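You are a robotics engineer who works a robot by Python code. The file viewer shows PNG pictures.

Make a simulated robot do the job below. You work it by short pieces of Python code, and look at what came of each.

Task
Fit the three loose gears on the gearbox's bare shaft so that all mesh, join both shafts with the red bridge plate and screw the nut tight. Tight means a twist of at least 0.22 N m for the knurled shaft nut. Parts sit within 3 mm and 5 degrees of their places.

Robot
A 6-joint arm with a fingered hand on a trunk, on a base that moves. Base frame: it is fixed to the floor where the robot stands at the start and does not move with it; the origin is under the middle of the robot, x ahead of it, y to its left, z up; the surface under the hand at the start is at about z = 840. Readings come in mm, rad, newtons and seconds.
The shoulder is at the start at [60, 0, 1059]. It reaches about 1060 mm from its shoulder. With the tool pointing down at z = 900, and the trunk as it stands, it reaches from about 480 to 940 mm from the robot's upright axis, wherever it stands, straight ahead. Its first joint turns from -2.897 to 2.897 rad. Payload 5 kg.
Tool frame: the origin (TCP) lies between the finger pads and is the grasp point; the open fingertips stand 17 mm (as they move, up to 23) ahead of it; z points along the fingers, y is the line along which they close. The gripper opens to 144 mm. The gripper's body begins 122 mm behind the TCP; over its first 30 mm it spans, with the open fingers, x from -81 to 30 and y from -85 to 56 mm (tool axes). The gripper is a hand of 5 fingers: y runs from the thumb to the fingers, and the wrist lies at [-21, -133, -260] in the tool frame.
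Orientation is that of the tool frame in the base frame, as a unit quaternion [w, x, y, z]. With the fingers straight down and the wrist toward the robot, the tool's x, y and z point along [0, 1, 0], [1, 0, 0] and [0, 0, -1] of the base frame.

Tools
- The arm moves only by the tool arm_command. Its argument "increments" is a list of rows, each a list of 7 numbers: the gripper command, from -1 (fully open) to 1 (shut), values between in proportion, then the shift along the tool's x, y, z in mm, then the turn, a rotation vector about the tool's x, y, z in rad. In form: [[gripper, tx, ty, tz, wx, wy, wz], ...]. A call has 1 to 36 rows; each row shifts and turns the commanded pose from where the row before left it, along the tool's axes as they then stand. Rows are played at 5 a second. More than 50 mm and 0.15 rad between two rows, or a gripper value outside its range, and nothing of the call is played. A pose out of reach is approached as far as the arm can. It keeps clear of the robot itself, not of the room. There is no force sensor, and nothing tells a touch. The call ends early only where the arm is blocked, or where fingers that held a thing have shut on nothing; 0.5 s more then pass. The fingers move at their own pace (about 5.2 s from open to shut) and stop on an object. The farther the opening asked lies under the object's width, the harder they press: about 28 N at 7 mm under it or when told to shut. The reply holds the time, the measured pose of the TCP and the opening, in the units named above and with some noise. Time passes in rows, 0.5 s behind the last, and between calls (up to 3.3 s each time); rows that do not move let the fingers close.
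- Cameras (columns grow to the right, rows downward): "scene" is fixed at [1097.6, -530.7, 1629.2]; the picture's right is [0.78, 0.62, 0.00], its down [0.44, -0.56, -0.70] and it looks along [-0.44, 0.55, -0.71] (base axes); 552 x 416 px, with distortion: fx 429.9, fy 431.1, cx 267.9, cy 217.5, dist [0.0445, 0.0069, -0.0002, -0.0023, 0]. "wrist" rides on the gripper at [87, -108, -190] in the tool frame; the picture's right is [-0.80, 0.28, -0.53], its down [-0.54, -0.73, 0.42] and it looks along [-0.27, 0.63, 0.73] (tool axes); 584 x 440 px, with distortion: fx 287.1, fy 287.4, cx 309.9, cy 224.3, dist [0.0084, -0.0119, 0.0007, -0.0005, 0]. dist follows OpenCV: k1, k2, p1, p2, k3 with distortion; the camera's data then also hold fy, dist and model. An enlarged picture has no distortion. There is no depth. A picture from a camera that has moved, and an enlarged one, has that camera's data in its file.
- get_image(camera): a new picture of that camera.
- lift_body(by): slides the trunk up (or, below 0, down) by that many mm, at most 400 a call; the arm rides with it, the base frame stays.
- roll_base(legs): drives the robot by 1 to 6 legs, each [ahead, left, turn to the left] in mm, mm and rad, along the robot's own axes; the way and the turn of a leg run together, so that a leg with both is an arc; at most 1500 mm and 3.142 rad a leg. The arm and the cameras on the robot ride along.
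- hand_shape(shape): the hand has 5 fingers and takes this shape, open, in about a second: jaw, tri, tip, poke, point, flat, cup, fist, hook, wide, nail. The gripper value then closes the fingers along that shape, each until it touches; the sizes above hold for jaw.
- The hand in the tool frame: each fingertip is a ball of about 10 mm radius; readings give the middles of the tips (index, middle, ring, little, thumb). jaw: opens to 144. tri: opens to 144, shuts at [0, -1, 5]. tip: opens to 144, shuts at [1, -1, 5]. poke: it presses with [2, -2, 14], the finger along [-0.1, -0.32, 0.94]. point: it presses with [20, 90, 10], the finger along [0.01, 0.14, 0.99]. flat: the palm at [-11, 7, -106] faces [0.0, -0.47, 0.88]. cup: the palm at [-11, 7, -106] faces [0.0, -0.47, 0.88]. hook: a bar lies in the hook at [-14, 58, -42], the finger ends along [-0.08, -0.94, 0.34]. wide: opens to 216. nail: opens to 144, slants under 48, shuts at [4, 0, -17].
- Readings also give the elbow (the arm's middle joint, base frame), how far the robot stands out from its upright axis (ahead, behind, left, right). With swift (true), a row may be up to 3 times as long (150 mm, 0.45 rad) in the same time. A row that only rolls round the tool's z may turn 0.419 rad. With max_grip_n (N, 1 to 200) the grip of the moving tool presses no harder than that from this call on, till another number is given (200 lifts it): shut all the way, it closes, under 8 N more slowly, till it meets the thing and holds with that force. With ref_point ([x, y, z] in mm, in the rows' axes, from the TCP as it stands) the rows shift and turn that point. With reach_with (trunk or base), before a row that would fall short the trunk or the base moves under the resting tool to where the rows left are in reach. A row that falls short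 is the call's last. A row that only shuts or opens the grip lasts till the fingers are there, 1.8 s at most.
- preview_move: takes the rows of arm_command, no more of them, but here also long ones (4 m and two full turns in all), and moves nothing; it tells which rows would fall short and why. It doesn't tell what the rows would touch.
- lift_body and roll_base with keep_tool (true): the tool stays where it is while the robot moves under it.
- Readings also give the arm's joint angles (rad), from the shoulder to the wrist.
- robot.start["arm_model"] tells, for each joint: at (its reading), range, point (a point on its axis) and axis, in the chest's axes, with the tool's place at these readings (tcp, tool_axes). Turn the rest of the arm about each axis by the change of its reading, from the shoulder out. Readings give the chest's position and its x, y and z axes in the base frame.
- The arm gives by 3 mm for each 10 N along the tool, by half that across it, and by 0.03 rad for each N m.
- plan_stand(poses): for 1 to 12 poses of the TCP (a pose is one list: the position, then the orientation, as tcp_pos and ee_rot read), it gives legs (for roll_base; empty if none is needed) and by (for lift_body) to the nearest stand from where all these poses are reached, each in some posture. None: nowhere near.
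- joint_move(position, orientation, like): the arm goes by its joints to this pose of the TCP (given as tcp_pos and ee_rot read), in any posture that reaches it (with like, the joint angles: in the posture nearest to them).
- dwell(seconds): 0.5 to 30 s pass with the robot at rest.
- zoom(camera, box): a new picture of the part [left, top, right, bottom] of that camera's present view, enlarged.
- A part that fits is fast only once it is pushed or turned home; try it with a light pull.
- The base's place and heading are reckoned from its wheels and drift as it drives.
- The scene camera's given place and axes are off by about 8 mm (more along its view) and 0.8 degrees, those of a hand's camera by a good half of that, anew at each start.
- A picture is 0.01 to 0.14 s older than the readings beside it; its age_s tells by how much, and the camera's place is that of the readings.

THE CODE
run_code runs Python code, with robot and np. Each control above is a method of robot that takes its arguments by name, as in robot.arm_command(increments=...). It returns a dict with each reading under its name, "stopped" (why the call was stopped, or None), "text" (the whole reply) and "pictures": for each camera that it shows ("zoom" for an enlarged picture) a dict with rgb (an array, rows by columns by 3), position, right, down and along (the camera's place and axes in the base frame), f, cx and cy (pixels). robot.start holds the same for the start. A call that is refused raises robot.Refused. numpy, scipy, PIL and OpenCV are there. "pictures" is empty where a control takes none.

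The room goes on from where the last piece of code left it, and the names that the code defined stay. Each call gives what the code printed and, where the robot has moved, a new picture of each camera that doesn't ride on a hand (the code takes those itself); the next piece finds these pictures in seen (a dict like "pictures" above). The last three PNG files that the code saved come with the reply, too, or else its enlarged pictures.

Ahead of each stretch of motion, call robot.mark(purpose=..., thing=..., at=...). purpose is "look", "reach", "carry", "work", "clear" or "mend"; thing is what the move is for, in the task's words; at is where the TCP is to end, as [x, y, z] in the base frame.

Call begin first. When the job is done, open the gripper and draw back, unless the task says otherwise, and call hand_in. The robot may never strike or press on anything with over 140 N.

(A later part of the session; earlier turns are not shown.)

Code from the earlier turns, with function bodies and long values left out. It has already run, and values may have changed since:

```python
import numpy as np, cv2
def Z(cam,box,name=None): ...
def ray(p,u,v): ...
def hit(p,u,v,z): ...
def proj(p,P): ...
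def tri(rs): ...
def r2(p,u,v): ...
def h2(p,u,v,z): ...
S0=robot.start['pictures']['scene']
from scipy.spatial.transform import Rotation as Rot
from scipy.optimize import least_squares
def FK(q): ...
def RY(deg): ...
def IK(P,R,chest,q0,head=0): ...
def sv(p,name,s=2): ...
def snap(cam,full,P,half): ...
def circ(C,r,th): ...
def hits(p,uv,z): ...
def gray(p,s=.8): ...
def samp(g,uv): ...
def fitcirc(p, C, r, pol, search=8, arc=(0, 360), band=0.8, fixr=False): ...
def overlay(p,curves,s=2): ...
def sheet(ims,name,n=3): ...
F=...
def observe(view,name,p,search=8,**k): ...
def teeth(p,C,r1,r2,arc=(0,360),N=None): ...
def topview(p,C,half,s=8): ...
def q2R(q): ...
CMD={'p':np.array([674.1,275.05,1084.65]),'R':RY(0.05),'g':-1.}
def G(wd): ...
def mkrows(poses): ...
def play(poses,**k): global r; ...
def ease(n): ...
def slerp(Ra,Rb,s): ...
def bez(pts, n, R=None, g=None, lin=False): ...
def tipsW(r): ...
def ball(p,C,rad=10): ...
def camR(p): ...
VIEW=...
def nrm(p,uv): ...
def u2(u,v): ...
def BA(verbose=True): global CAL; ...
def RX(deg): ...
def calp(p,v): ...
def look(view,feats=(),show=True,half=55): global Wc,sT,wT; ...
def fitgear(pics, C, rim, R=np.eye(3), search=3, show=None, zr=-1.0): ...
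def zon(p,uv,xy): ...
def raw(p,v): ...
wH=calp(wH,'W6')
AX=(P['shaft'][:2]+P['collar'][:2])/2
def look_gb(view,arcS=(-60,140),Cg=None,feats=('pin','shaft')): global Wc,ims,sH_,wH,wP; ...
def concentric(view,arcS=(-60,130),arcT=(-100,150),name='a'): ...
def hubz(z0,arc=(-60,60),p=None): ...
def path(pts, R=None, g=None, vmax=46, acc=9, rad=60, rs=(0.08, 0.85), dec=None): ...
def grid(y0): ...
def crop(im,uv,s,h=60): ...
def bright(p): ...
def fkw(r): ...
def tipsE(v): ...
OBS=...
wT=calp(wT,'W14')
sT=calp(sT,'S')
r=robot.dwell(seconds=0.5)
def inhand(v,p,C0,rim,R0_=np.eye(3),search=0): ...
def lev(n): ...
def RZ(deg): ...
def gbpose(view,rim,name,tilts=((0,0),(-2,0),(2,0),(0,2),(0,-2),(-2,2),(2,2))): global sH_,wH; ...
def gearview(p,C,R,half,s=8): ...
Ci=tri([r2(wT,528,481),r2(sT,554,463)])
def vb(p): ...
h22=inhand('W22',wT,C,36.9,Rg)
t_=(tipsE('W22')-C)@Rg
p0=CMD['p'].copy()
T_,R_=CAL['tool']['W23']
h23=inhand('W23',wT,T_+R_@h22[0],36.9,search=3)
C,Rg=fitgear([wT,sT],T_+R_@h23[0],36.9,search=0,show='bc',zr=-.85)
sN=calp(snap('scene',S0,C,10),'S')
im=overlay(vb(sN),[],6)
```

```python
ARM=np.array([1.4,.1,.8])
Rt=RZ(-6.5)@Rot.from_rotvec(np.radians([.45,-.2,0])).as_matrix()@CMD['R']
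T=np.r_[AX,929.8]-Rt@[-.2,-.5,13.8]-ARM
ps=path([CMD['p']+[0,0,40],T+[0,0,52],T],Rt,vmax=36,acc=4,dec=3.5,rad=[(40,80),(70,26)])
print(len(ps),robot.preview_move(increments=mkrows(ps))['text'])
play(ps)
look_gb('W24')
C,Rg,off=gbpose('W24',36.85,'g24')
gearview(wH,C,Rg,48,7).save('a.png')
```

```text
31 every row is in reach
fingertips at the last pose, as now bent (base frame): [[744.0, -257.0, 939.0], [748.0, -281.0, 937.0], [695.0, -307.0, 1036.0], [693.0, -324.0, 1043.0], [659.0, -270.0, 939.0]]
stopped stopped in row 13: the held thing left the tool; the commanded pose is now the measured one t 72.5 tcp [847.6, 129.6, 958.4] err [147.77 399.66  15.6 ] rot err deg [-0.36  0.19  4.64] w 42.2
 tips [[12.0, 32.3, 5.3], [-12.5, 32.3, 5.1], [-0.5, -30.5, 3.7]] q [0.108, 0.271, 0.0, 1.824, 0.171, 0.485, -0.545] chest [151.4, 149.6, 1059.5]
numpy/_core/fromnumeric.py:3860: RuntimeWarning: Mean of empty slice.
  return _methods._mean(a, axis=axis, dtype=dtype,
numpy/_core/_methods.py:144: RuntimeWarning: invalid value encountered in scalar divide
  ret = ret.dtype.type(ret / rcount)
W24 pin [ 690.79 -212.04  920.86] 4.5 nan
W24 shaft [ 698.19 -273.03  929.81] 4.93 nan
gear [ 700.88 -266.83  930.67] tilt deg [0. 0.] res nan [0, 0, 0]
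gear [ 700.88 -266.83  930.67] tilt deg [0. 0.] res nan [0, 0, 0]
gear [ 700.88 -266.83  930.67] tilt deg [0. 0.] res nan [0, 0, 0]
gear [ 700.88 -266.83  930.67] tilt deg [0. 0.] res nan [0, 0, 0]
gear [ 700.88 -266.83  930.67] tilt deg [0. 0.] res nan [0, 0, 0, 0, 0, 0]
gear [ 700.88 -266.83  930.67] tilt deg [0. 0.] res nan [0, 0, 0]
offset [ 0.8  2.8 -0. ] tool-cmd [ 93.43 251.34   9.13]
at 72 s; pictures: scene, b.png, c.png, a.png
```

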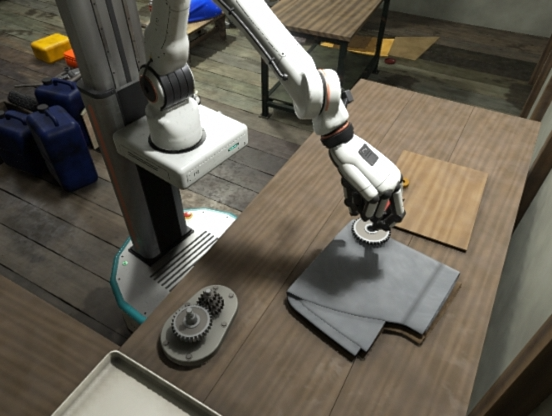

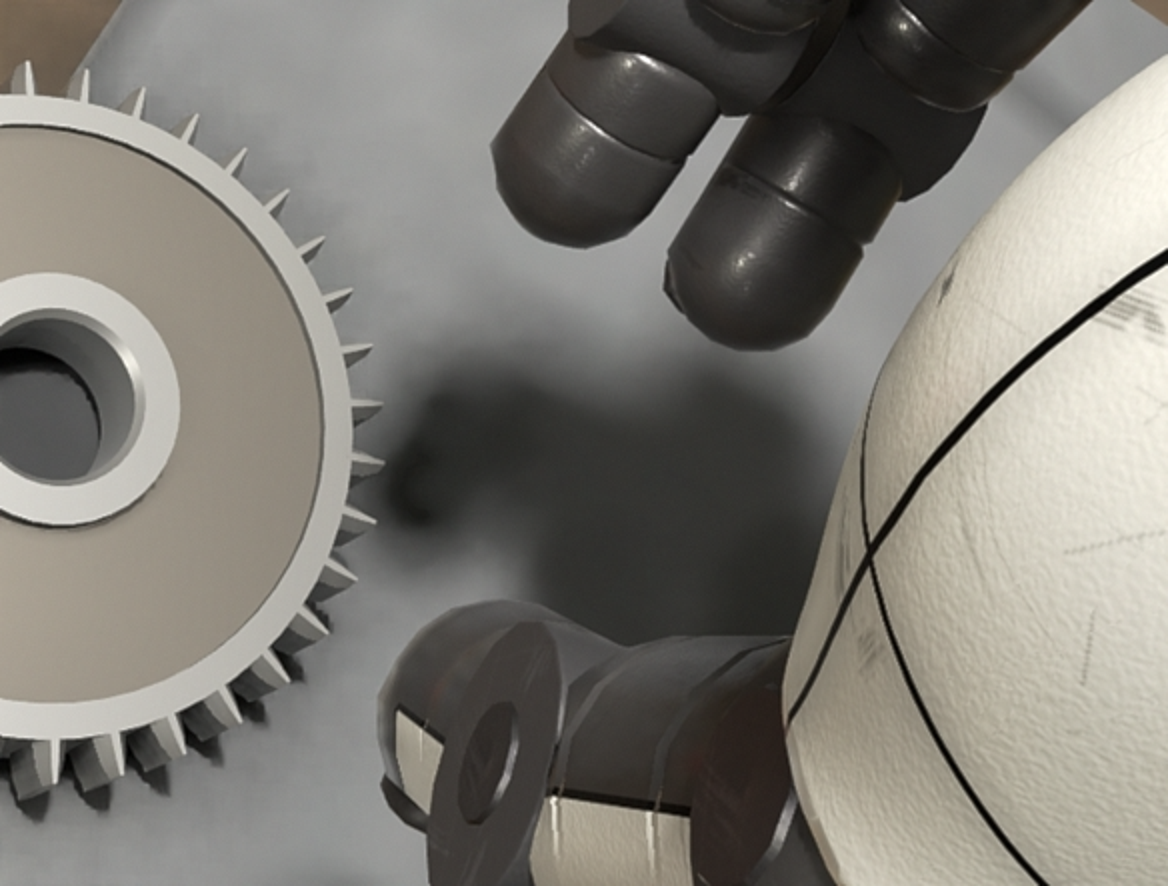

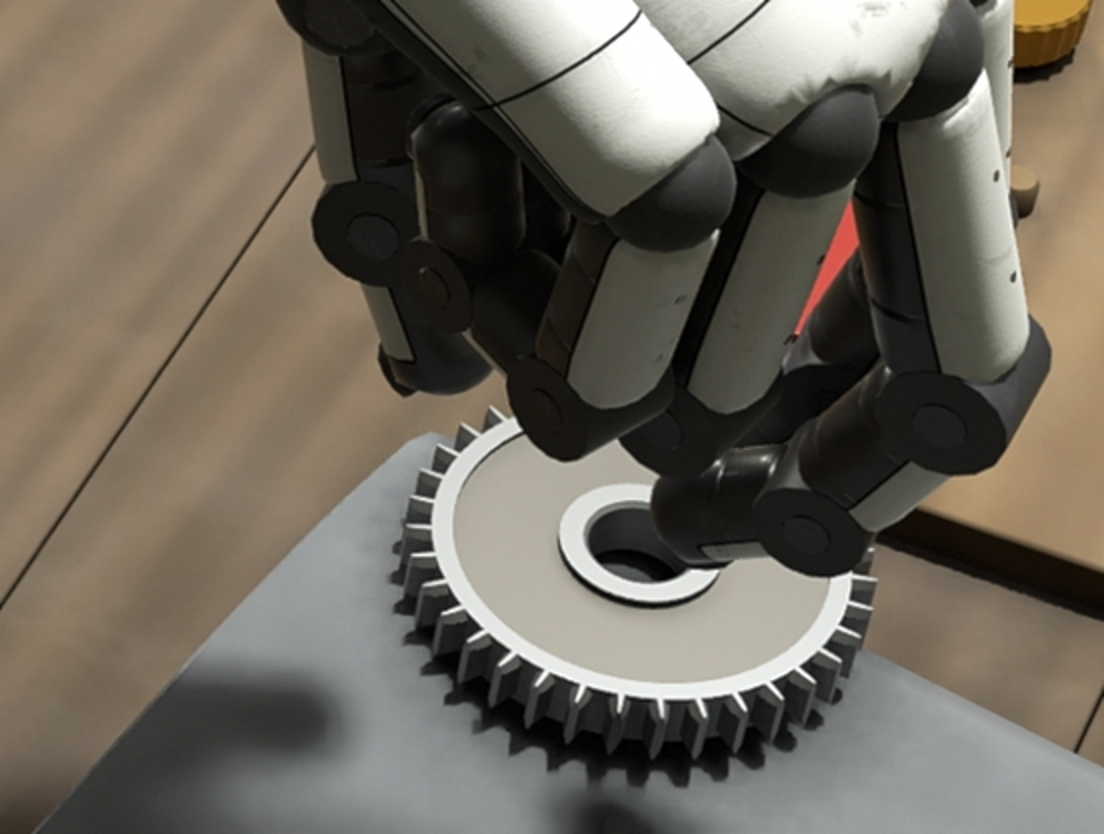

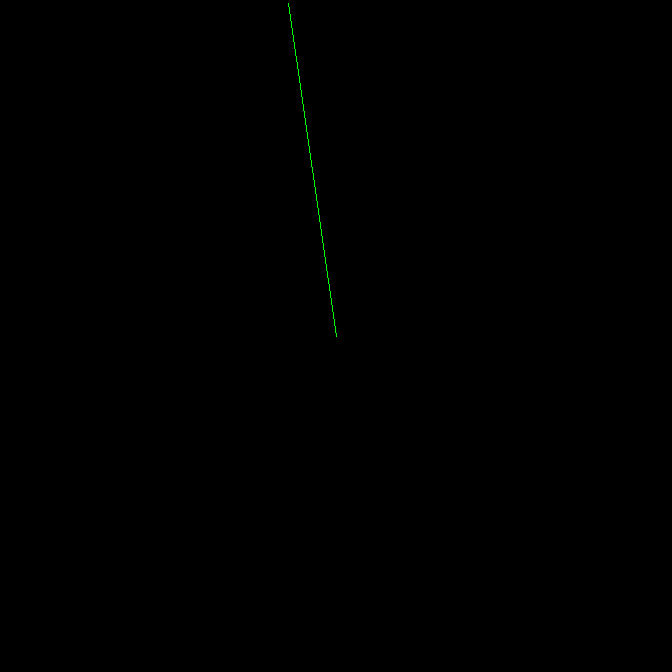

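```python
OBS=[o for o in OBS if o[0]!='W24' and o[1]!='g24'];VIEW.pop('W24');F.pop('g24')
rng=np.random.default_rng(0)
def resync():
    # read the commanded pose back from the preview (moves nothing)
    D=[]
    for i in range(25):
        t=rng.uniform(-1,1,3)*[150,80,40]-[0,40,60]
        pr=robot.preview_move(increments=[[CMD['g'],*map(float,t),0,0,0]]);k=[x for x in pr if x.startswith('fingertips')]
        if k and 'every row is in reach' in pr['text']: D.append((t,np.array(pr[k[0]])))
    ft=np.array(r['fingertips']);Rm=q2R(r['ee_rot'])
    s=least_squares(lambda x:np.concatenate([(x[:3]+(ft+t)@(Rot.from_rotvec(x[3:]).as_matrix()@Rm).T-w_).ravel() for t,w_ in D]),np.r_[r['tcp_pos'],0,0,0])
    CMD['p']=s.x[:3];CMD['R']=Rot.from_rotvec(s.x[3:]).as_matrix()@Rm;print('cmd',CMD['p'],np.degrees(s.x[3:]),s.fun.std(),len(D))
resync();print(r['text'])
look('W24',half=110);sv(Wc,'a')
sv(Z('scene',[280,185,470,365]),'b')
```

```text
cmd [847.29 129.87 958.68] [ 0.05 -0.09 -0.02] 0.5168910432659476 25
time_s: 72.5
tcp_pos: [847.6, 129.6, 958.4]
ee_rot: [0.001, 0.676, 0.737, 0.002]
width: 42.2
shape: tri
fingertips: [[12.0, 32.3, 5.3], [-12.5, 32.3, 5.1], [-34.5, -9.0, -82.8], [-52.2, -10.8, -90.4], [-0.5, -30.5, 3.7]]
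joint angles: [0.108, 0.271, 0.0, 1.824, 0.171, 0.485, -0.545]
elbow: [341.3, 134.2, 1390.9]
joints allow a turn about the tool's z of: [0.0, 0.0]
trunk travel left (down, up): [-468.0, 122.0]
robot x, y, heading: [148.6, 151.7, 0.006]
stands out: [785.0, 319.0, 319.0, 319.0]
chest position: [151.4, 149.6, 1059.5]
chest axes: [[1.0, 0.0026, -0.0012], [-0.0026, 1.0, -0.0003], [0.0012, 0.0004, 1.0]]
stopped in row 13: the held thing left the tool; the commanded pose is now the measured one
tool est [847.4  129.63 958.37] [ 0.11 -0.25 -0.31]
at 72 s; pictures: scene, a.png, b.png
```

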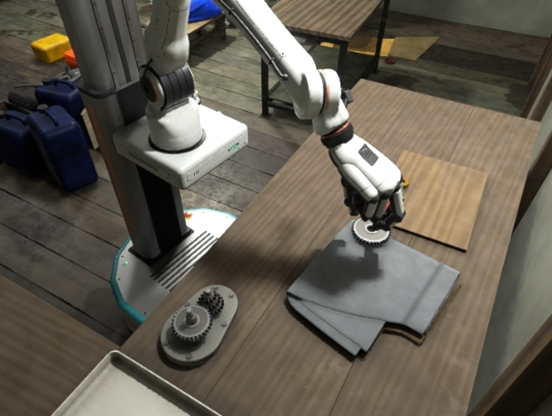

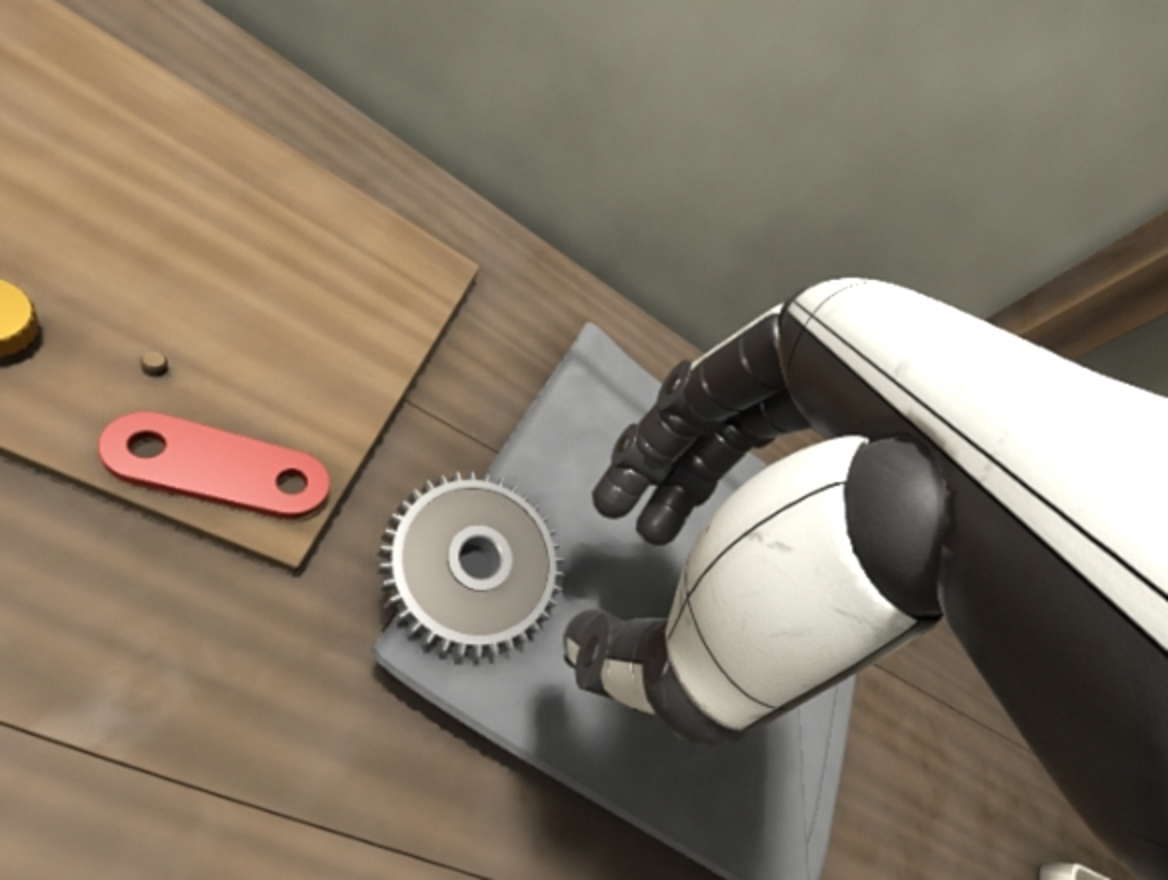

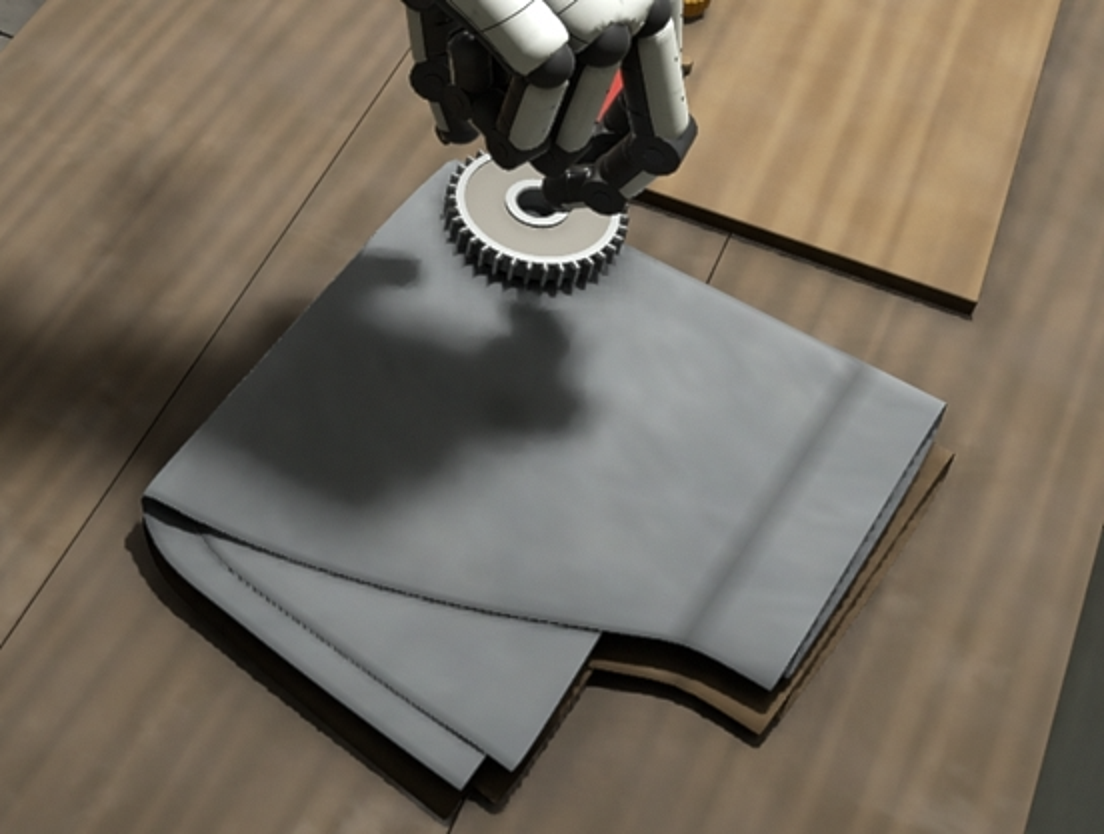

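```python
for n in('h1','h2'): observe('W24',n,calp(snap('wrist',Wc,F[n][0],30),'W24'),4)
BA(False);W24=calp(Wc,'W24');sH_=calp(sH_,'S')
Ci=tri([ray(W24,240.5,278.5),r2(sH_,643,543)]);print(Ci)
wH=calp(snap('wrist',Wc,Ci[0],75),'W24');sL=calp(Z('scene',[280,185,470,365]),'S')
res_=[]
for t in ((0,0),(4,0),(-4,0),(0,4),(0,-4),(4,4),(-4,4)):
    C,Rg=Ci[0],Rot.from_rotvec(np.radians([*t,0])).as_matrix()
    import io,contextlib
    with contextlib.redirect_stdout(io.StringIO()):
        for i in range(3): C,Rg=fitgear([wH,sH_],C,36.9,Rg,0,zr=-.85)
    C,Rg=fitgear([wH,sH_],C,36.9,Rg,0,zr=-.85);res_.append((C,Rg))
print('corner',tri([ray(W24,187.5,324.5),r2(sH_,430,433)]),'far corner',tri([ray(W24,294.5,161),r2(sL,945,404)]))
sv(wH,'a')
```

```text
W24 h1 [820.12 314.   861.77] 6.83 0.016
W24 h2 [841.31 260.85 861.77] 6.83 0.014
(array([852.67, 169.59, 886.19]), [np.float64(0.2074442700019554), np.float64(0.20744427000181379)])
gear [852.4  169.69 886.62] tilt deg [ 0.19 -0.07] res 0.096 [178, 178, 166, 82, 114, 66]
gear [852.4  169.69 886.62] tilt deg [ 0.19 -0.07] res 0.096 [178, 178, 166, 82, 114, 66]
gear [852.4  169.69 886.62] tilt deg [ 0.19 -0.07] res 0.096 [178, 178, 166, 82, 114, 66]
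gear [852.4  169.69 886.62] tilt deg [ 0.19 -0.07] res 0.096 [178, 178, 166, 82, 114, 66]
gear [852.4  169.69 886.62] tilt deg [ 0.19 -0.07] res 0.096 [178, 178, 166, 82, 114, 66]
gear [852.4  169.69 886.62] tilt deg [ 0.19 -0.07] res 0.096 [178, 178, 166, 82, 114, 66]
gear [852.4  169.69 886.62] tilt deg [ 0.19 -0.07] res 0.096 [178, 178, 166, 82, 114, 66]
corner (array([797.37, 185.23, 870.25]), [np.float64(0.43679086215980634), np.float64(0.4367908621598961)]) far corner (array([1061.66,  191.98,  865.46]), [np.float64(0.573540515066688), np.float64(0.5735405150666508)])
at 72 s; pictures: a.png
```

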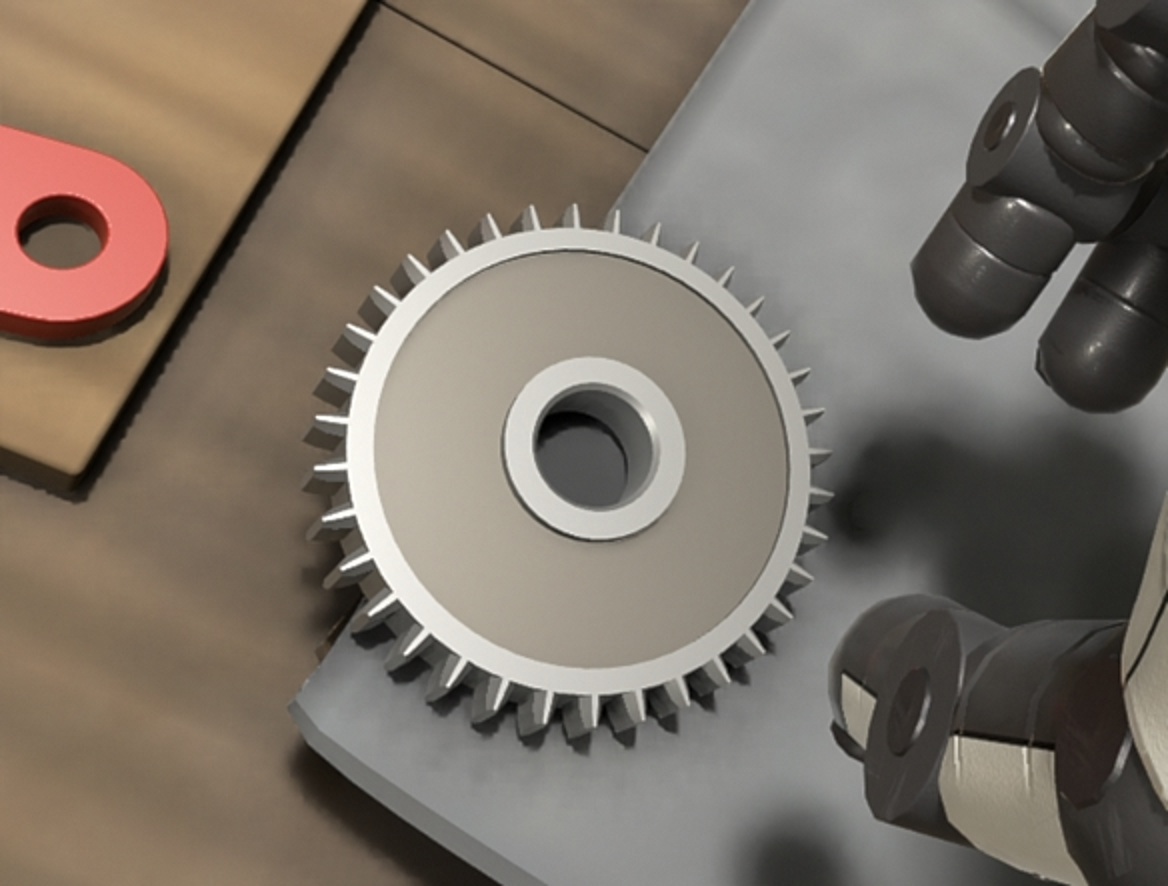

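```python
Cb=C.copy();F['big2']=(Cb.copy(),16.05,1);observe('W24','big2',wH,1);observe('S','big2',sH_,1,arc=(120,300));BA(False);print(CAL['pts']['big2'])
wH=calp(wH,'W24');print(teeth(wH,CAL['pts']['big2']-[0,0,.85],42,44.5,N=35))
for uv,z in (((143,497),868),((147,520),855),((462,790),860),((443,820),845),((513,772),862),((490,808),845),((772,688),865),((760,735),846),((945,404),865.5),((955,457),846),((455,160),870)): print(uv,h2(sL,*uv,z))
for uv,z in (((290,710),870),((320,660),850),((360,598),870),((620,200),870),((750,0),869),((76,474),853),((372,0),853)): print(uv,h2(wH,*uv,z))
q=r['joint angles']
for yaw in (20,40,55,70,85):
    q,e=IK([852,170,887],RY(yaw)@RX(2.5),np.array([150,150,1059.]),q);print(yaw,q,round(e,1))
sheet([topview(calp(snap('wrist',Wc,Cb,130),'W24'),[870,160,870],110,3),topview(sL,[930,80,868],165,2)],'a')
```

```text
W24 big2 [852.36 169.77 886.62] 16.01 0.025
S big2 [852.6  169.44 886.62] 16.13 0.04
[852.5  169.73 886.32]
(35, np.float64(5.629216613425572), np.float64(0.9350598970387767))
(143, 497) [795.38 -88.32 868.  ]
(147, 520) [799.21 -89.82 855.  ]
(462, 790) [ 980.91 -118.92  860.  ]
(443, 820) [ 979.2  -127.29  845.  ]
(513, 772) [ 993.6  -100.13  862.  ]
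(490, 808) [ 991.75 -110.67  845.  ]
(772, 688) [1060.75   -0.36  865.  ]
(760, 735) [1065.23  -11.21  846.  ]
(945, 404) [1061.39  191.27  865.5 ]
(955, 457) [1076.04  181.78  846.  ]
(455, 160) [797.32 185.43 870.  ]
(290, 710) [795.99 185.73 870.  ]
(320, 660) [809.66 184.9  850.  ]
(360, 598) [815.5  186.78 870.  ]
(620, 200) [905.2  189.72 870.  ]
(750, 0) [967.53 191.81 869.  ]
(76, 474) [813.37 234.64 853.  ]
(372, 0) [920.   252.56 853.  ]
20 [ 0.08  0.43  0.    1.77  0.45  0.51 -1.02] 0.0
40 [ 0.13  0.51  0.    1.66  0.52  0.79 -1.54] 0.0
55 [ 0.15  0.58  0.    1.54  0.45  1.02 -1.82] 0.0
70 [ 0.16  0.67  0.    1.4   0.34  1.25 -2.07] 0.0
85 [ 0.16  0.76  0.    1.24  0.2   1.49 -2.31] 0.0
at 72 s; pictures: a.png
```

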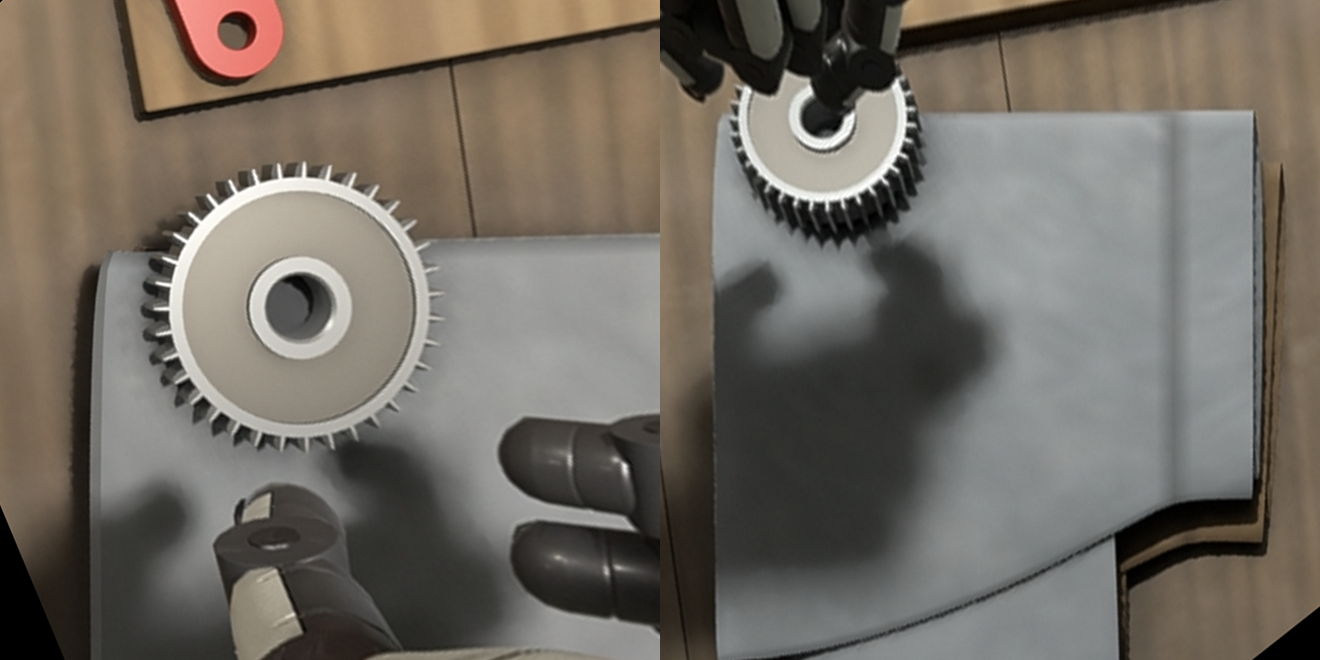

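```python
_play=play
def play(poses,**k):
    rr=_play(poses,**k)
    if rr['stopped']: resync();raise RuntimeError(rr['stopped'])
    return rr
robot.mark(purpose='mend',thing='large gear, fallen on the cloth',at=[852.5,169.7,885])
Rn=RY(57)@RX(2.4);Ra=CMD['R']
ps=bez([[851.8,169.3,950],[851.8,169.3,940],[851.8,169.3,889.5]],17,g=G(103))
e_=list(ease(12))+[1]*5
ps=[(p[0],slerp(Ra,Rn,u),p[2]) for p,u in zip(ps,e_)]
print([round(p[0][2]) for p in ps],robot.preview_move(increments=mkrows(ps))['text'])
play(ps)
F['big2']=(CAL['pts']['big2'].copy(),16.05,1)
look('W25',('big2',),half=65)
print(CAL['pts']['big2'],CAL['pts']['big2']-CAL['tool']['W25'][0],r['chest axes'][2]);print(tipsE('W25')-CAL['pts']['big2'])
overlay(bright(wT),[ball(wT,c) for c in tipsE('W25')]).save('b.png')
overlay(bright(sT),[ball(sT,c) for c in tipsE('W25')]).save('c.png')
```

```text
[958, 958, 957, 955, 953, 950, 946, 939, 931, 923, 916, 909, 902, 897, 893, 890, 890] every row is in reach
fingertips at the last pose, as now bent (base frame): [[860.0, 203.0, 883.0], [881.0, 189.0, 883.0], [879.0, 146.0, 973.0], [892.0, 135.0, 981.0], [835.0, 143.0, 887.0]]
stopped None t 76.7 tcp [854.1, 169.1, 889.4] err [ 2.3 -0.2 -0.1] rot err deg [ 0.12 -0.04 -0.36] w 101.2
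 tips [[11.8, 61.5, 6.0], [-11.9, 60.8, 4.7], [-0.5, -63.2, 3.8]] q [0.161, 0.579, 0.0, 1.531, 0.443, 1.049, -1.857] chest [151.7, 149.5, 1059.5]
W25 big2 [854.1  171.07 886.32] 16.01 0.038
tool est [852.42 169.43 889.4 ] [ 0.62  0.13 -0.1 ]
[852.61 169.74 886.31] [ 0.2   0.31 -3.09] [0.0015, 0.0003, 1.0]
[[ 23.6   57.3   -5.42]
 [ 43.04  43.73  -4.08]
 [-34.58 -53.46   1.87]]
at 77 s; pictures: scene, b.png, c.png
```

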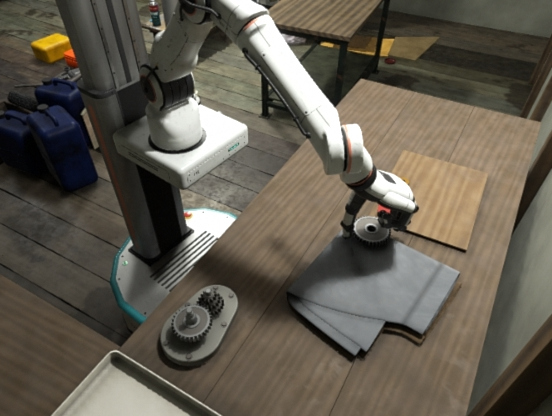

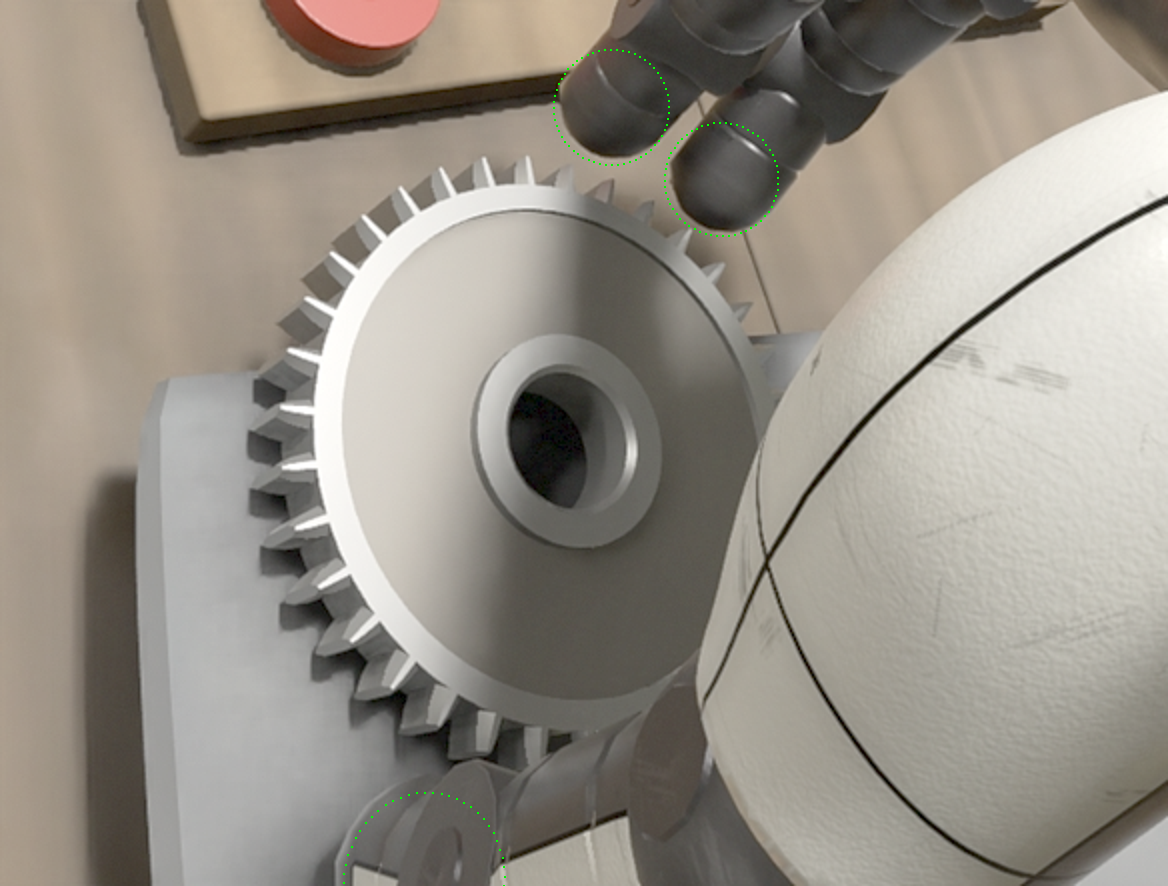

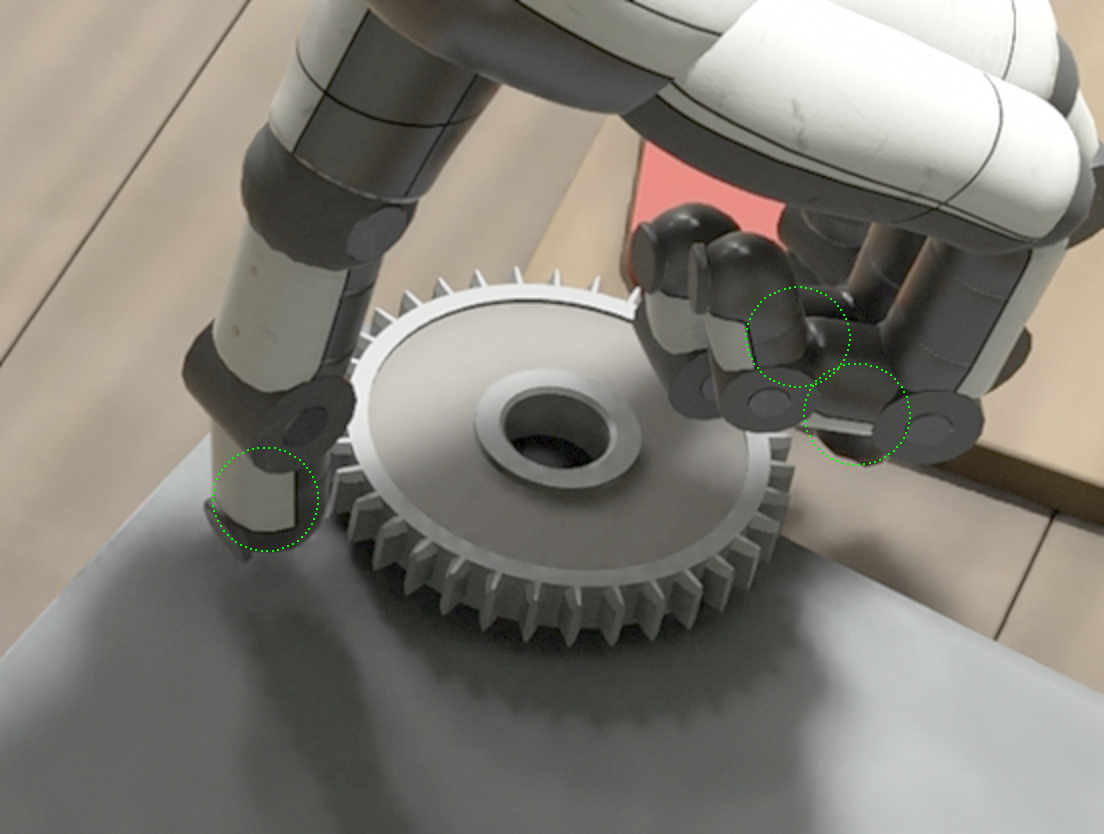

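```python
ps=bez([CMD['p']+[-.3,-.5,-4.4]],3,g=G(94))
ps+=[(ps[-1][0],ps[-1][1],G(60))]*2
play(ps,max_grip_n=4)
def gripinfo(v,C0,pre='b'):
    global C,Rg
    look(v)
    C,Rg=fitgear([wT],C0,36.9,search=4,zr=-.85)
    for i in range(2): C,Rg=fitgear([wT],C,36.9,Rg,0,zr=-.85)
    fitgear([wT,sT],C,36.9,Rg,0,zr=-.85);T_,R_=CAL['tool'][v]
    print('in hand',R_.T@(C-T_),np.degrees(R_.T@Rg[:,2])[:2])
    t_=(tipsE(v)-C)@Rg;print('tip z',t_[:,2],'r',np.linalg.norm(t_[:,:2],axis=1),'ang',np.degrees(np.arctan2(t_[:,1],t_[:,0])))
    print(fkw(r)[0]-CMD['p'],r['chest axes'][2],r['fingertips'][2],teeth(wT,C-[0,0,.85],42,44.5,N=35))
    return Z('wrist',[280,210,378,284])
z4=gripinfo('W26',CAL['pts']['big2']);sv(bright(z4),'a');sv(bright(wT),'b');sv(bright(sT),'c')
```

```text
stopped None t 78.8 tcp [851.7, 168.4, 886.0] err [ 0.2 -0.4  0.9] rot err deg [-0.07  0.14 -0.25] w 86.1
 tips [[11.7, 54.3, 6.1], [-11.7, 53.2, 4.1], [0.2, -55.2, 3.4]] q [0.161, 0.586, 0.0, 1.532, 0.447, 1.042, -1.861] chest [151.6, 149.4, 1059.5]
tool est [851.12 168.53 885.45] [-0.38 -0.27  0.35]
gear [850.7  169.18 886.92] tilt deg [ 0.02 -0.1 ] res 0.072 [180, 135, 116]
gear [850.7  169.18 886.92] tilt deg [ 0.03 -0.1 ] res 0.072 [180, 135, 116]
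gear [850.7  169.18 886.92] tilt deg [ 0.03 -0.1 ] res 0.072 [180, 135, 116]
gear [851.44 169.46 885.74] tilt deg [ 0.28 -0.69] res 0.116 [180, 130, 112, 41, 46, 79]
in hand [ 0.71  0.25 -1.48] [ 0.2  -2.51]
tip z [-9.9  -7.94 -2.45] r [54.79 54.09 55.61] ang [  68.18   43.34 -122.9 ]
[ 0.48 -0.98  1.13] [0.0014, 0.0002, 1.0] [-35.1, -9.9, -87.3] (35, np.float64(5.744214896293199), np.float64(0.8621562214734173))
at 79 s; pictures: scene, a.png, b.png, c.png
```

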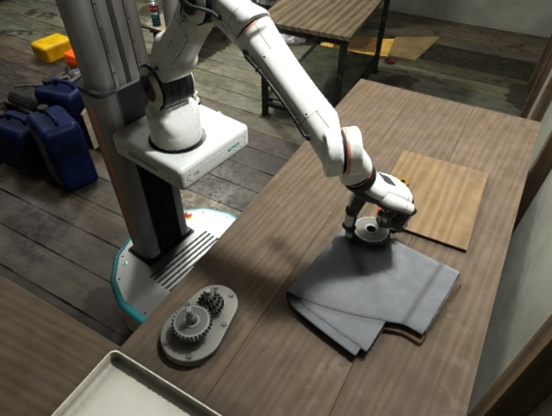

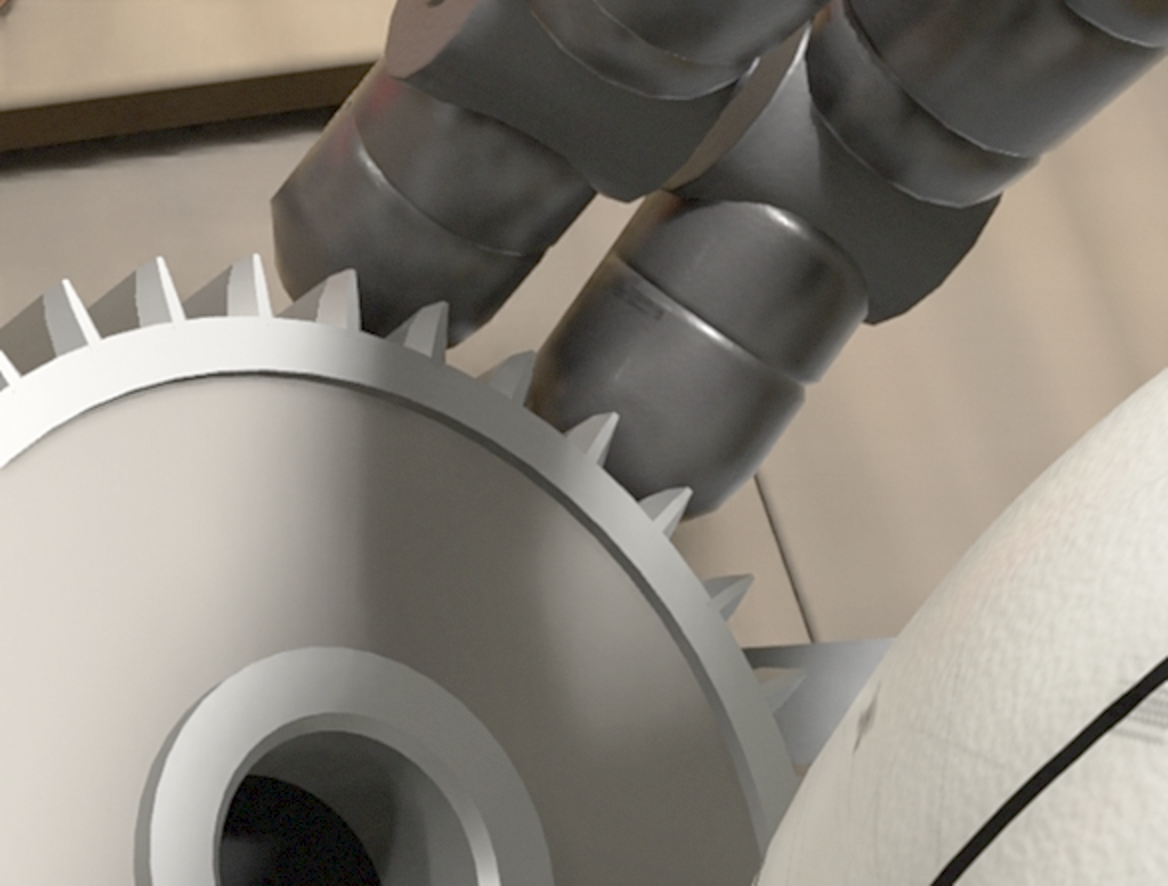

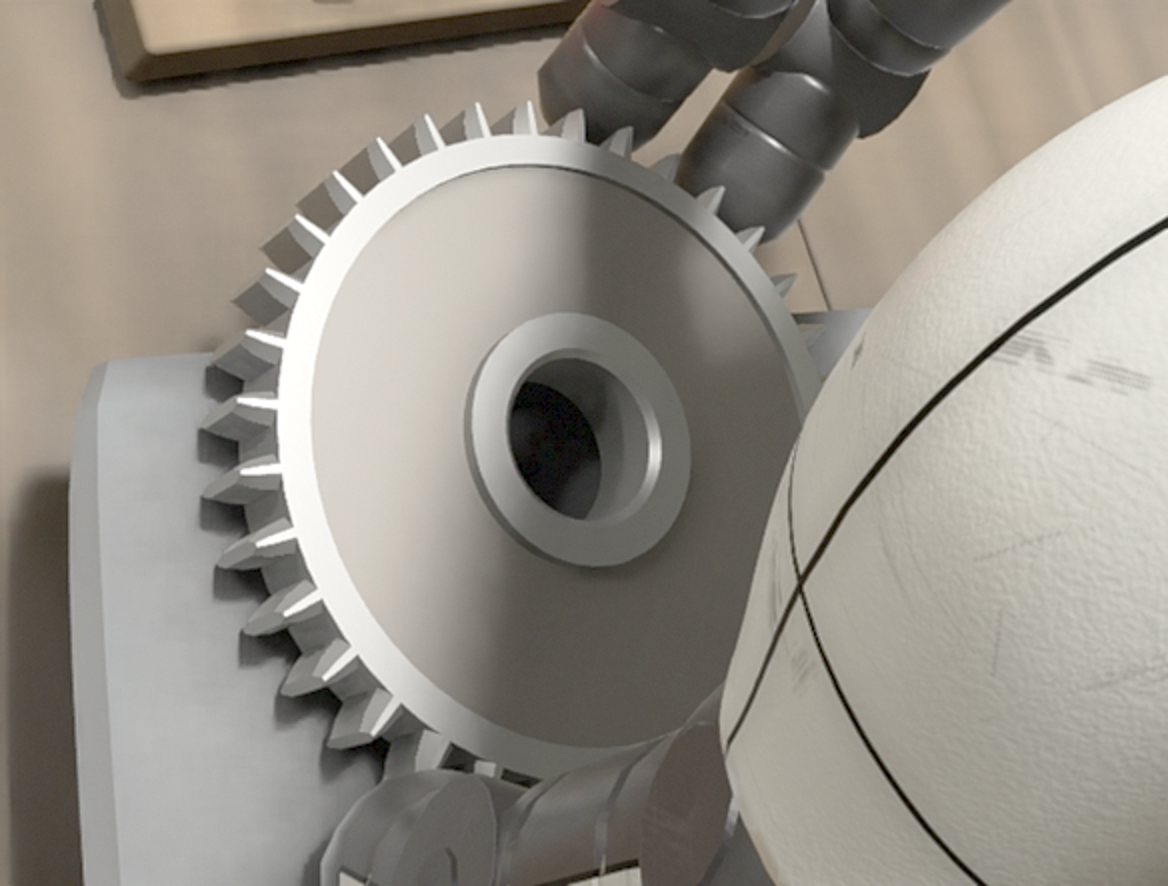

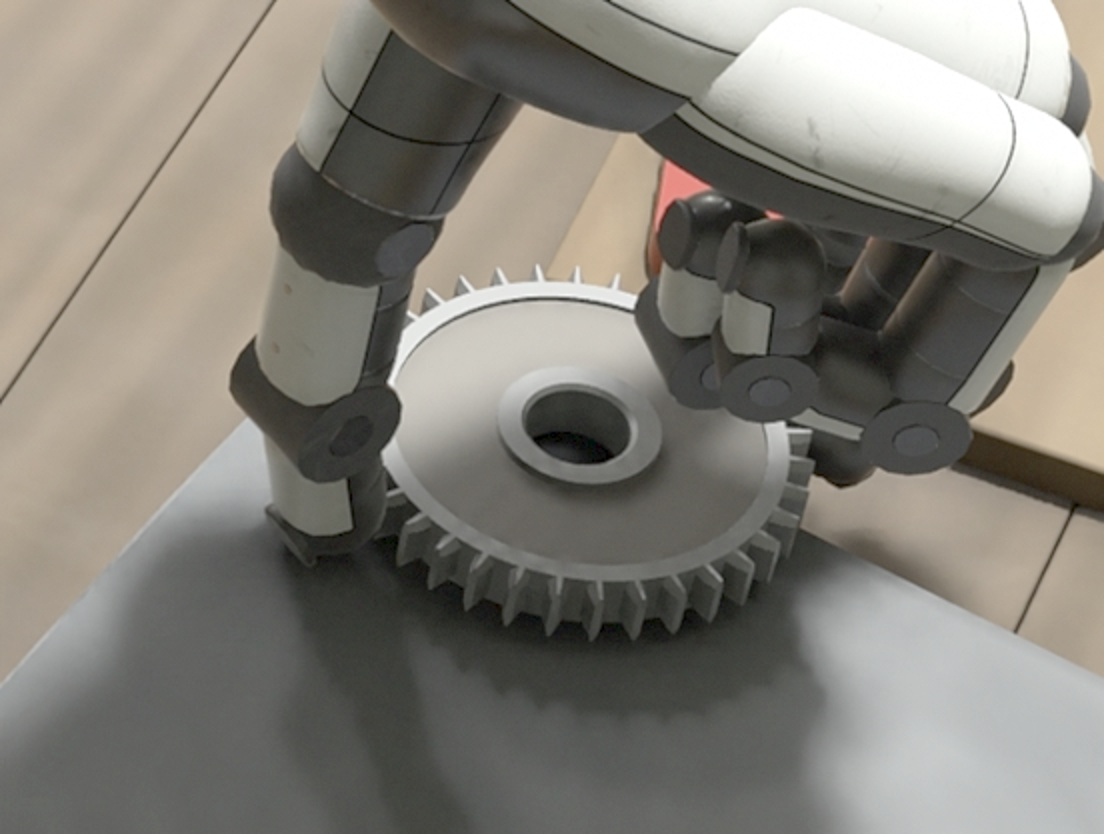

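```python
play([(CMD['p'],CMD['R'],G(44))]*4,max_grip_n=200)
z28=gripinfo('W27',C);sv(bright(z28),'a');sv(bright(wT),'b');sv(bright(sT),'c')
```

```text
stopped None t 79.9 tcp [851.6, 168.4, 886.2] err [ 0.1 -0.4  1.1] rot err deg [-0.07  0.14 -0.25] w 79.6
 tips [[12.5, 52.1, 6.1], [-11.7, 51.1, 4.8], [0.6, -52.7, 3.7]] q [0.159, 0.586, 0.0, 1.532, 0.445, 1.042, -1.859] chest [151.5, 149.4, 1059.5]
tool est [851.04 168.52 885.59] [-0.46 -0.28  0.49]
gear [850.79 169.25 886.87] tilt deg [ 0.29 -0.18] res 0.062 [180, 130, 109]
gear [850.79 169.25 886.87] tilt deg [ 0.29 -0.18] res 0.062 [180, 130, 109]
gear [850.79 169.25 886.87] tilt deg [ 0.29 -0.18] res 0.062 [180, 130, 109]
gear [851.63 169.56 885.7 ] tilt deg [ 0.33 -0.32] res 0.127 [180, 132, 107, 48, 57, 76]
in hand [ 0.62  0.42 -1.29] [ 0.1  -2.82]
tip z [-9.91 -8.6  -2.37] r [52.62 51.8  53.3 ] ang [  69.66   42.85 -123.39]
[0.1  0.05 1.02] [0.0013, 0.0002, 1.0] [-36.3, -6.2, -92.6] (35, np.float64(5.7681366057601995), np.float64(0.8604947015848529))
at 80 s; pictures: scene, a.png, b.png, c.png
```

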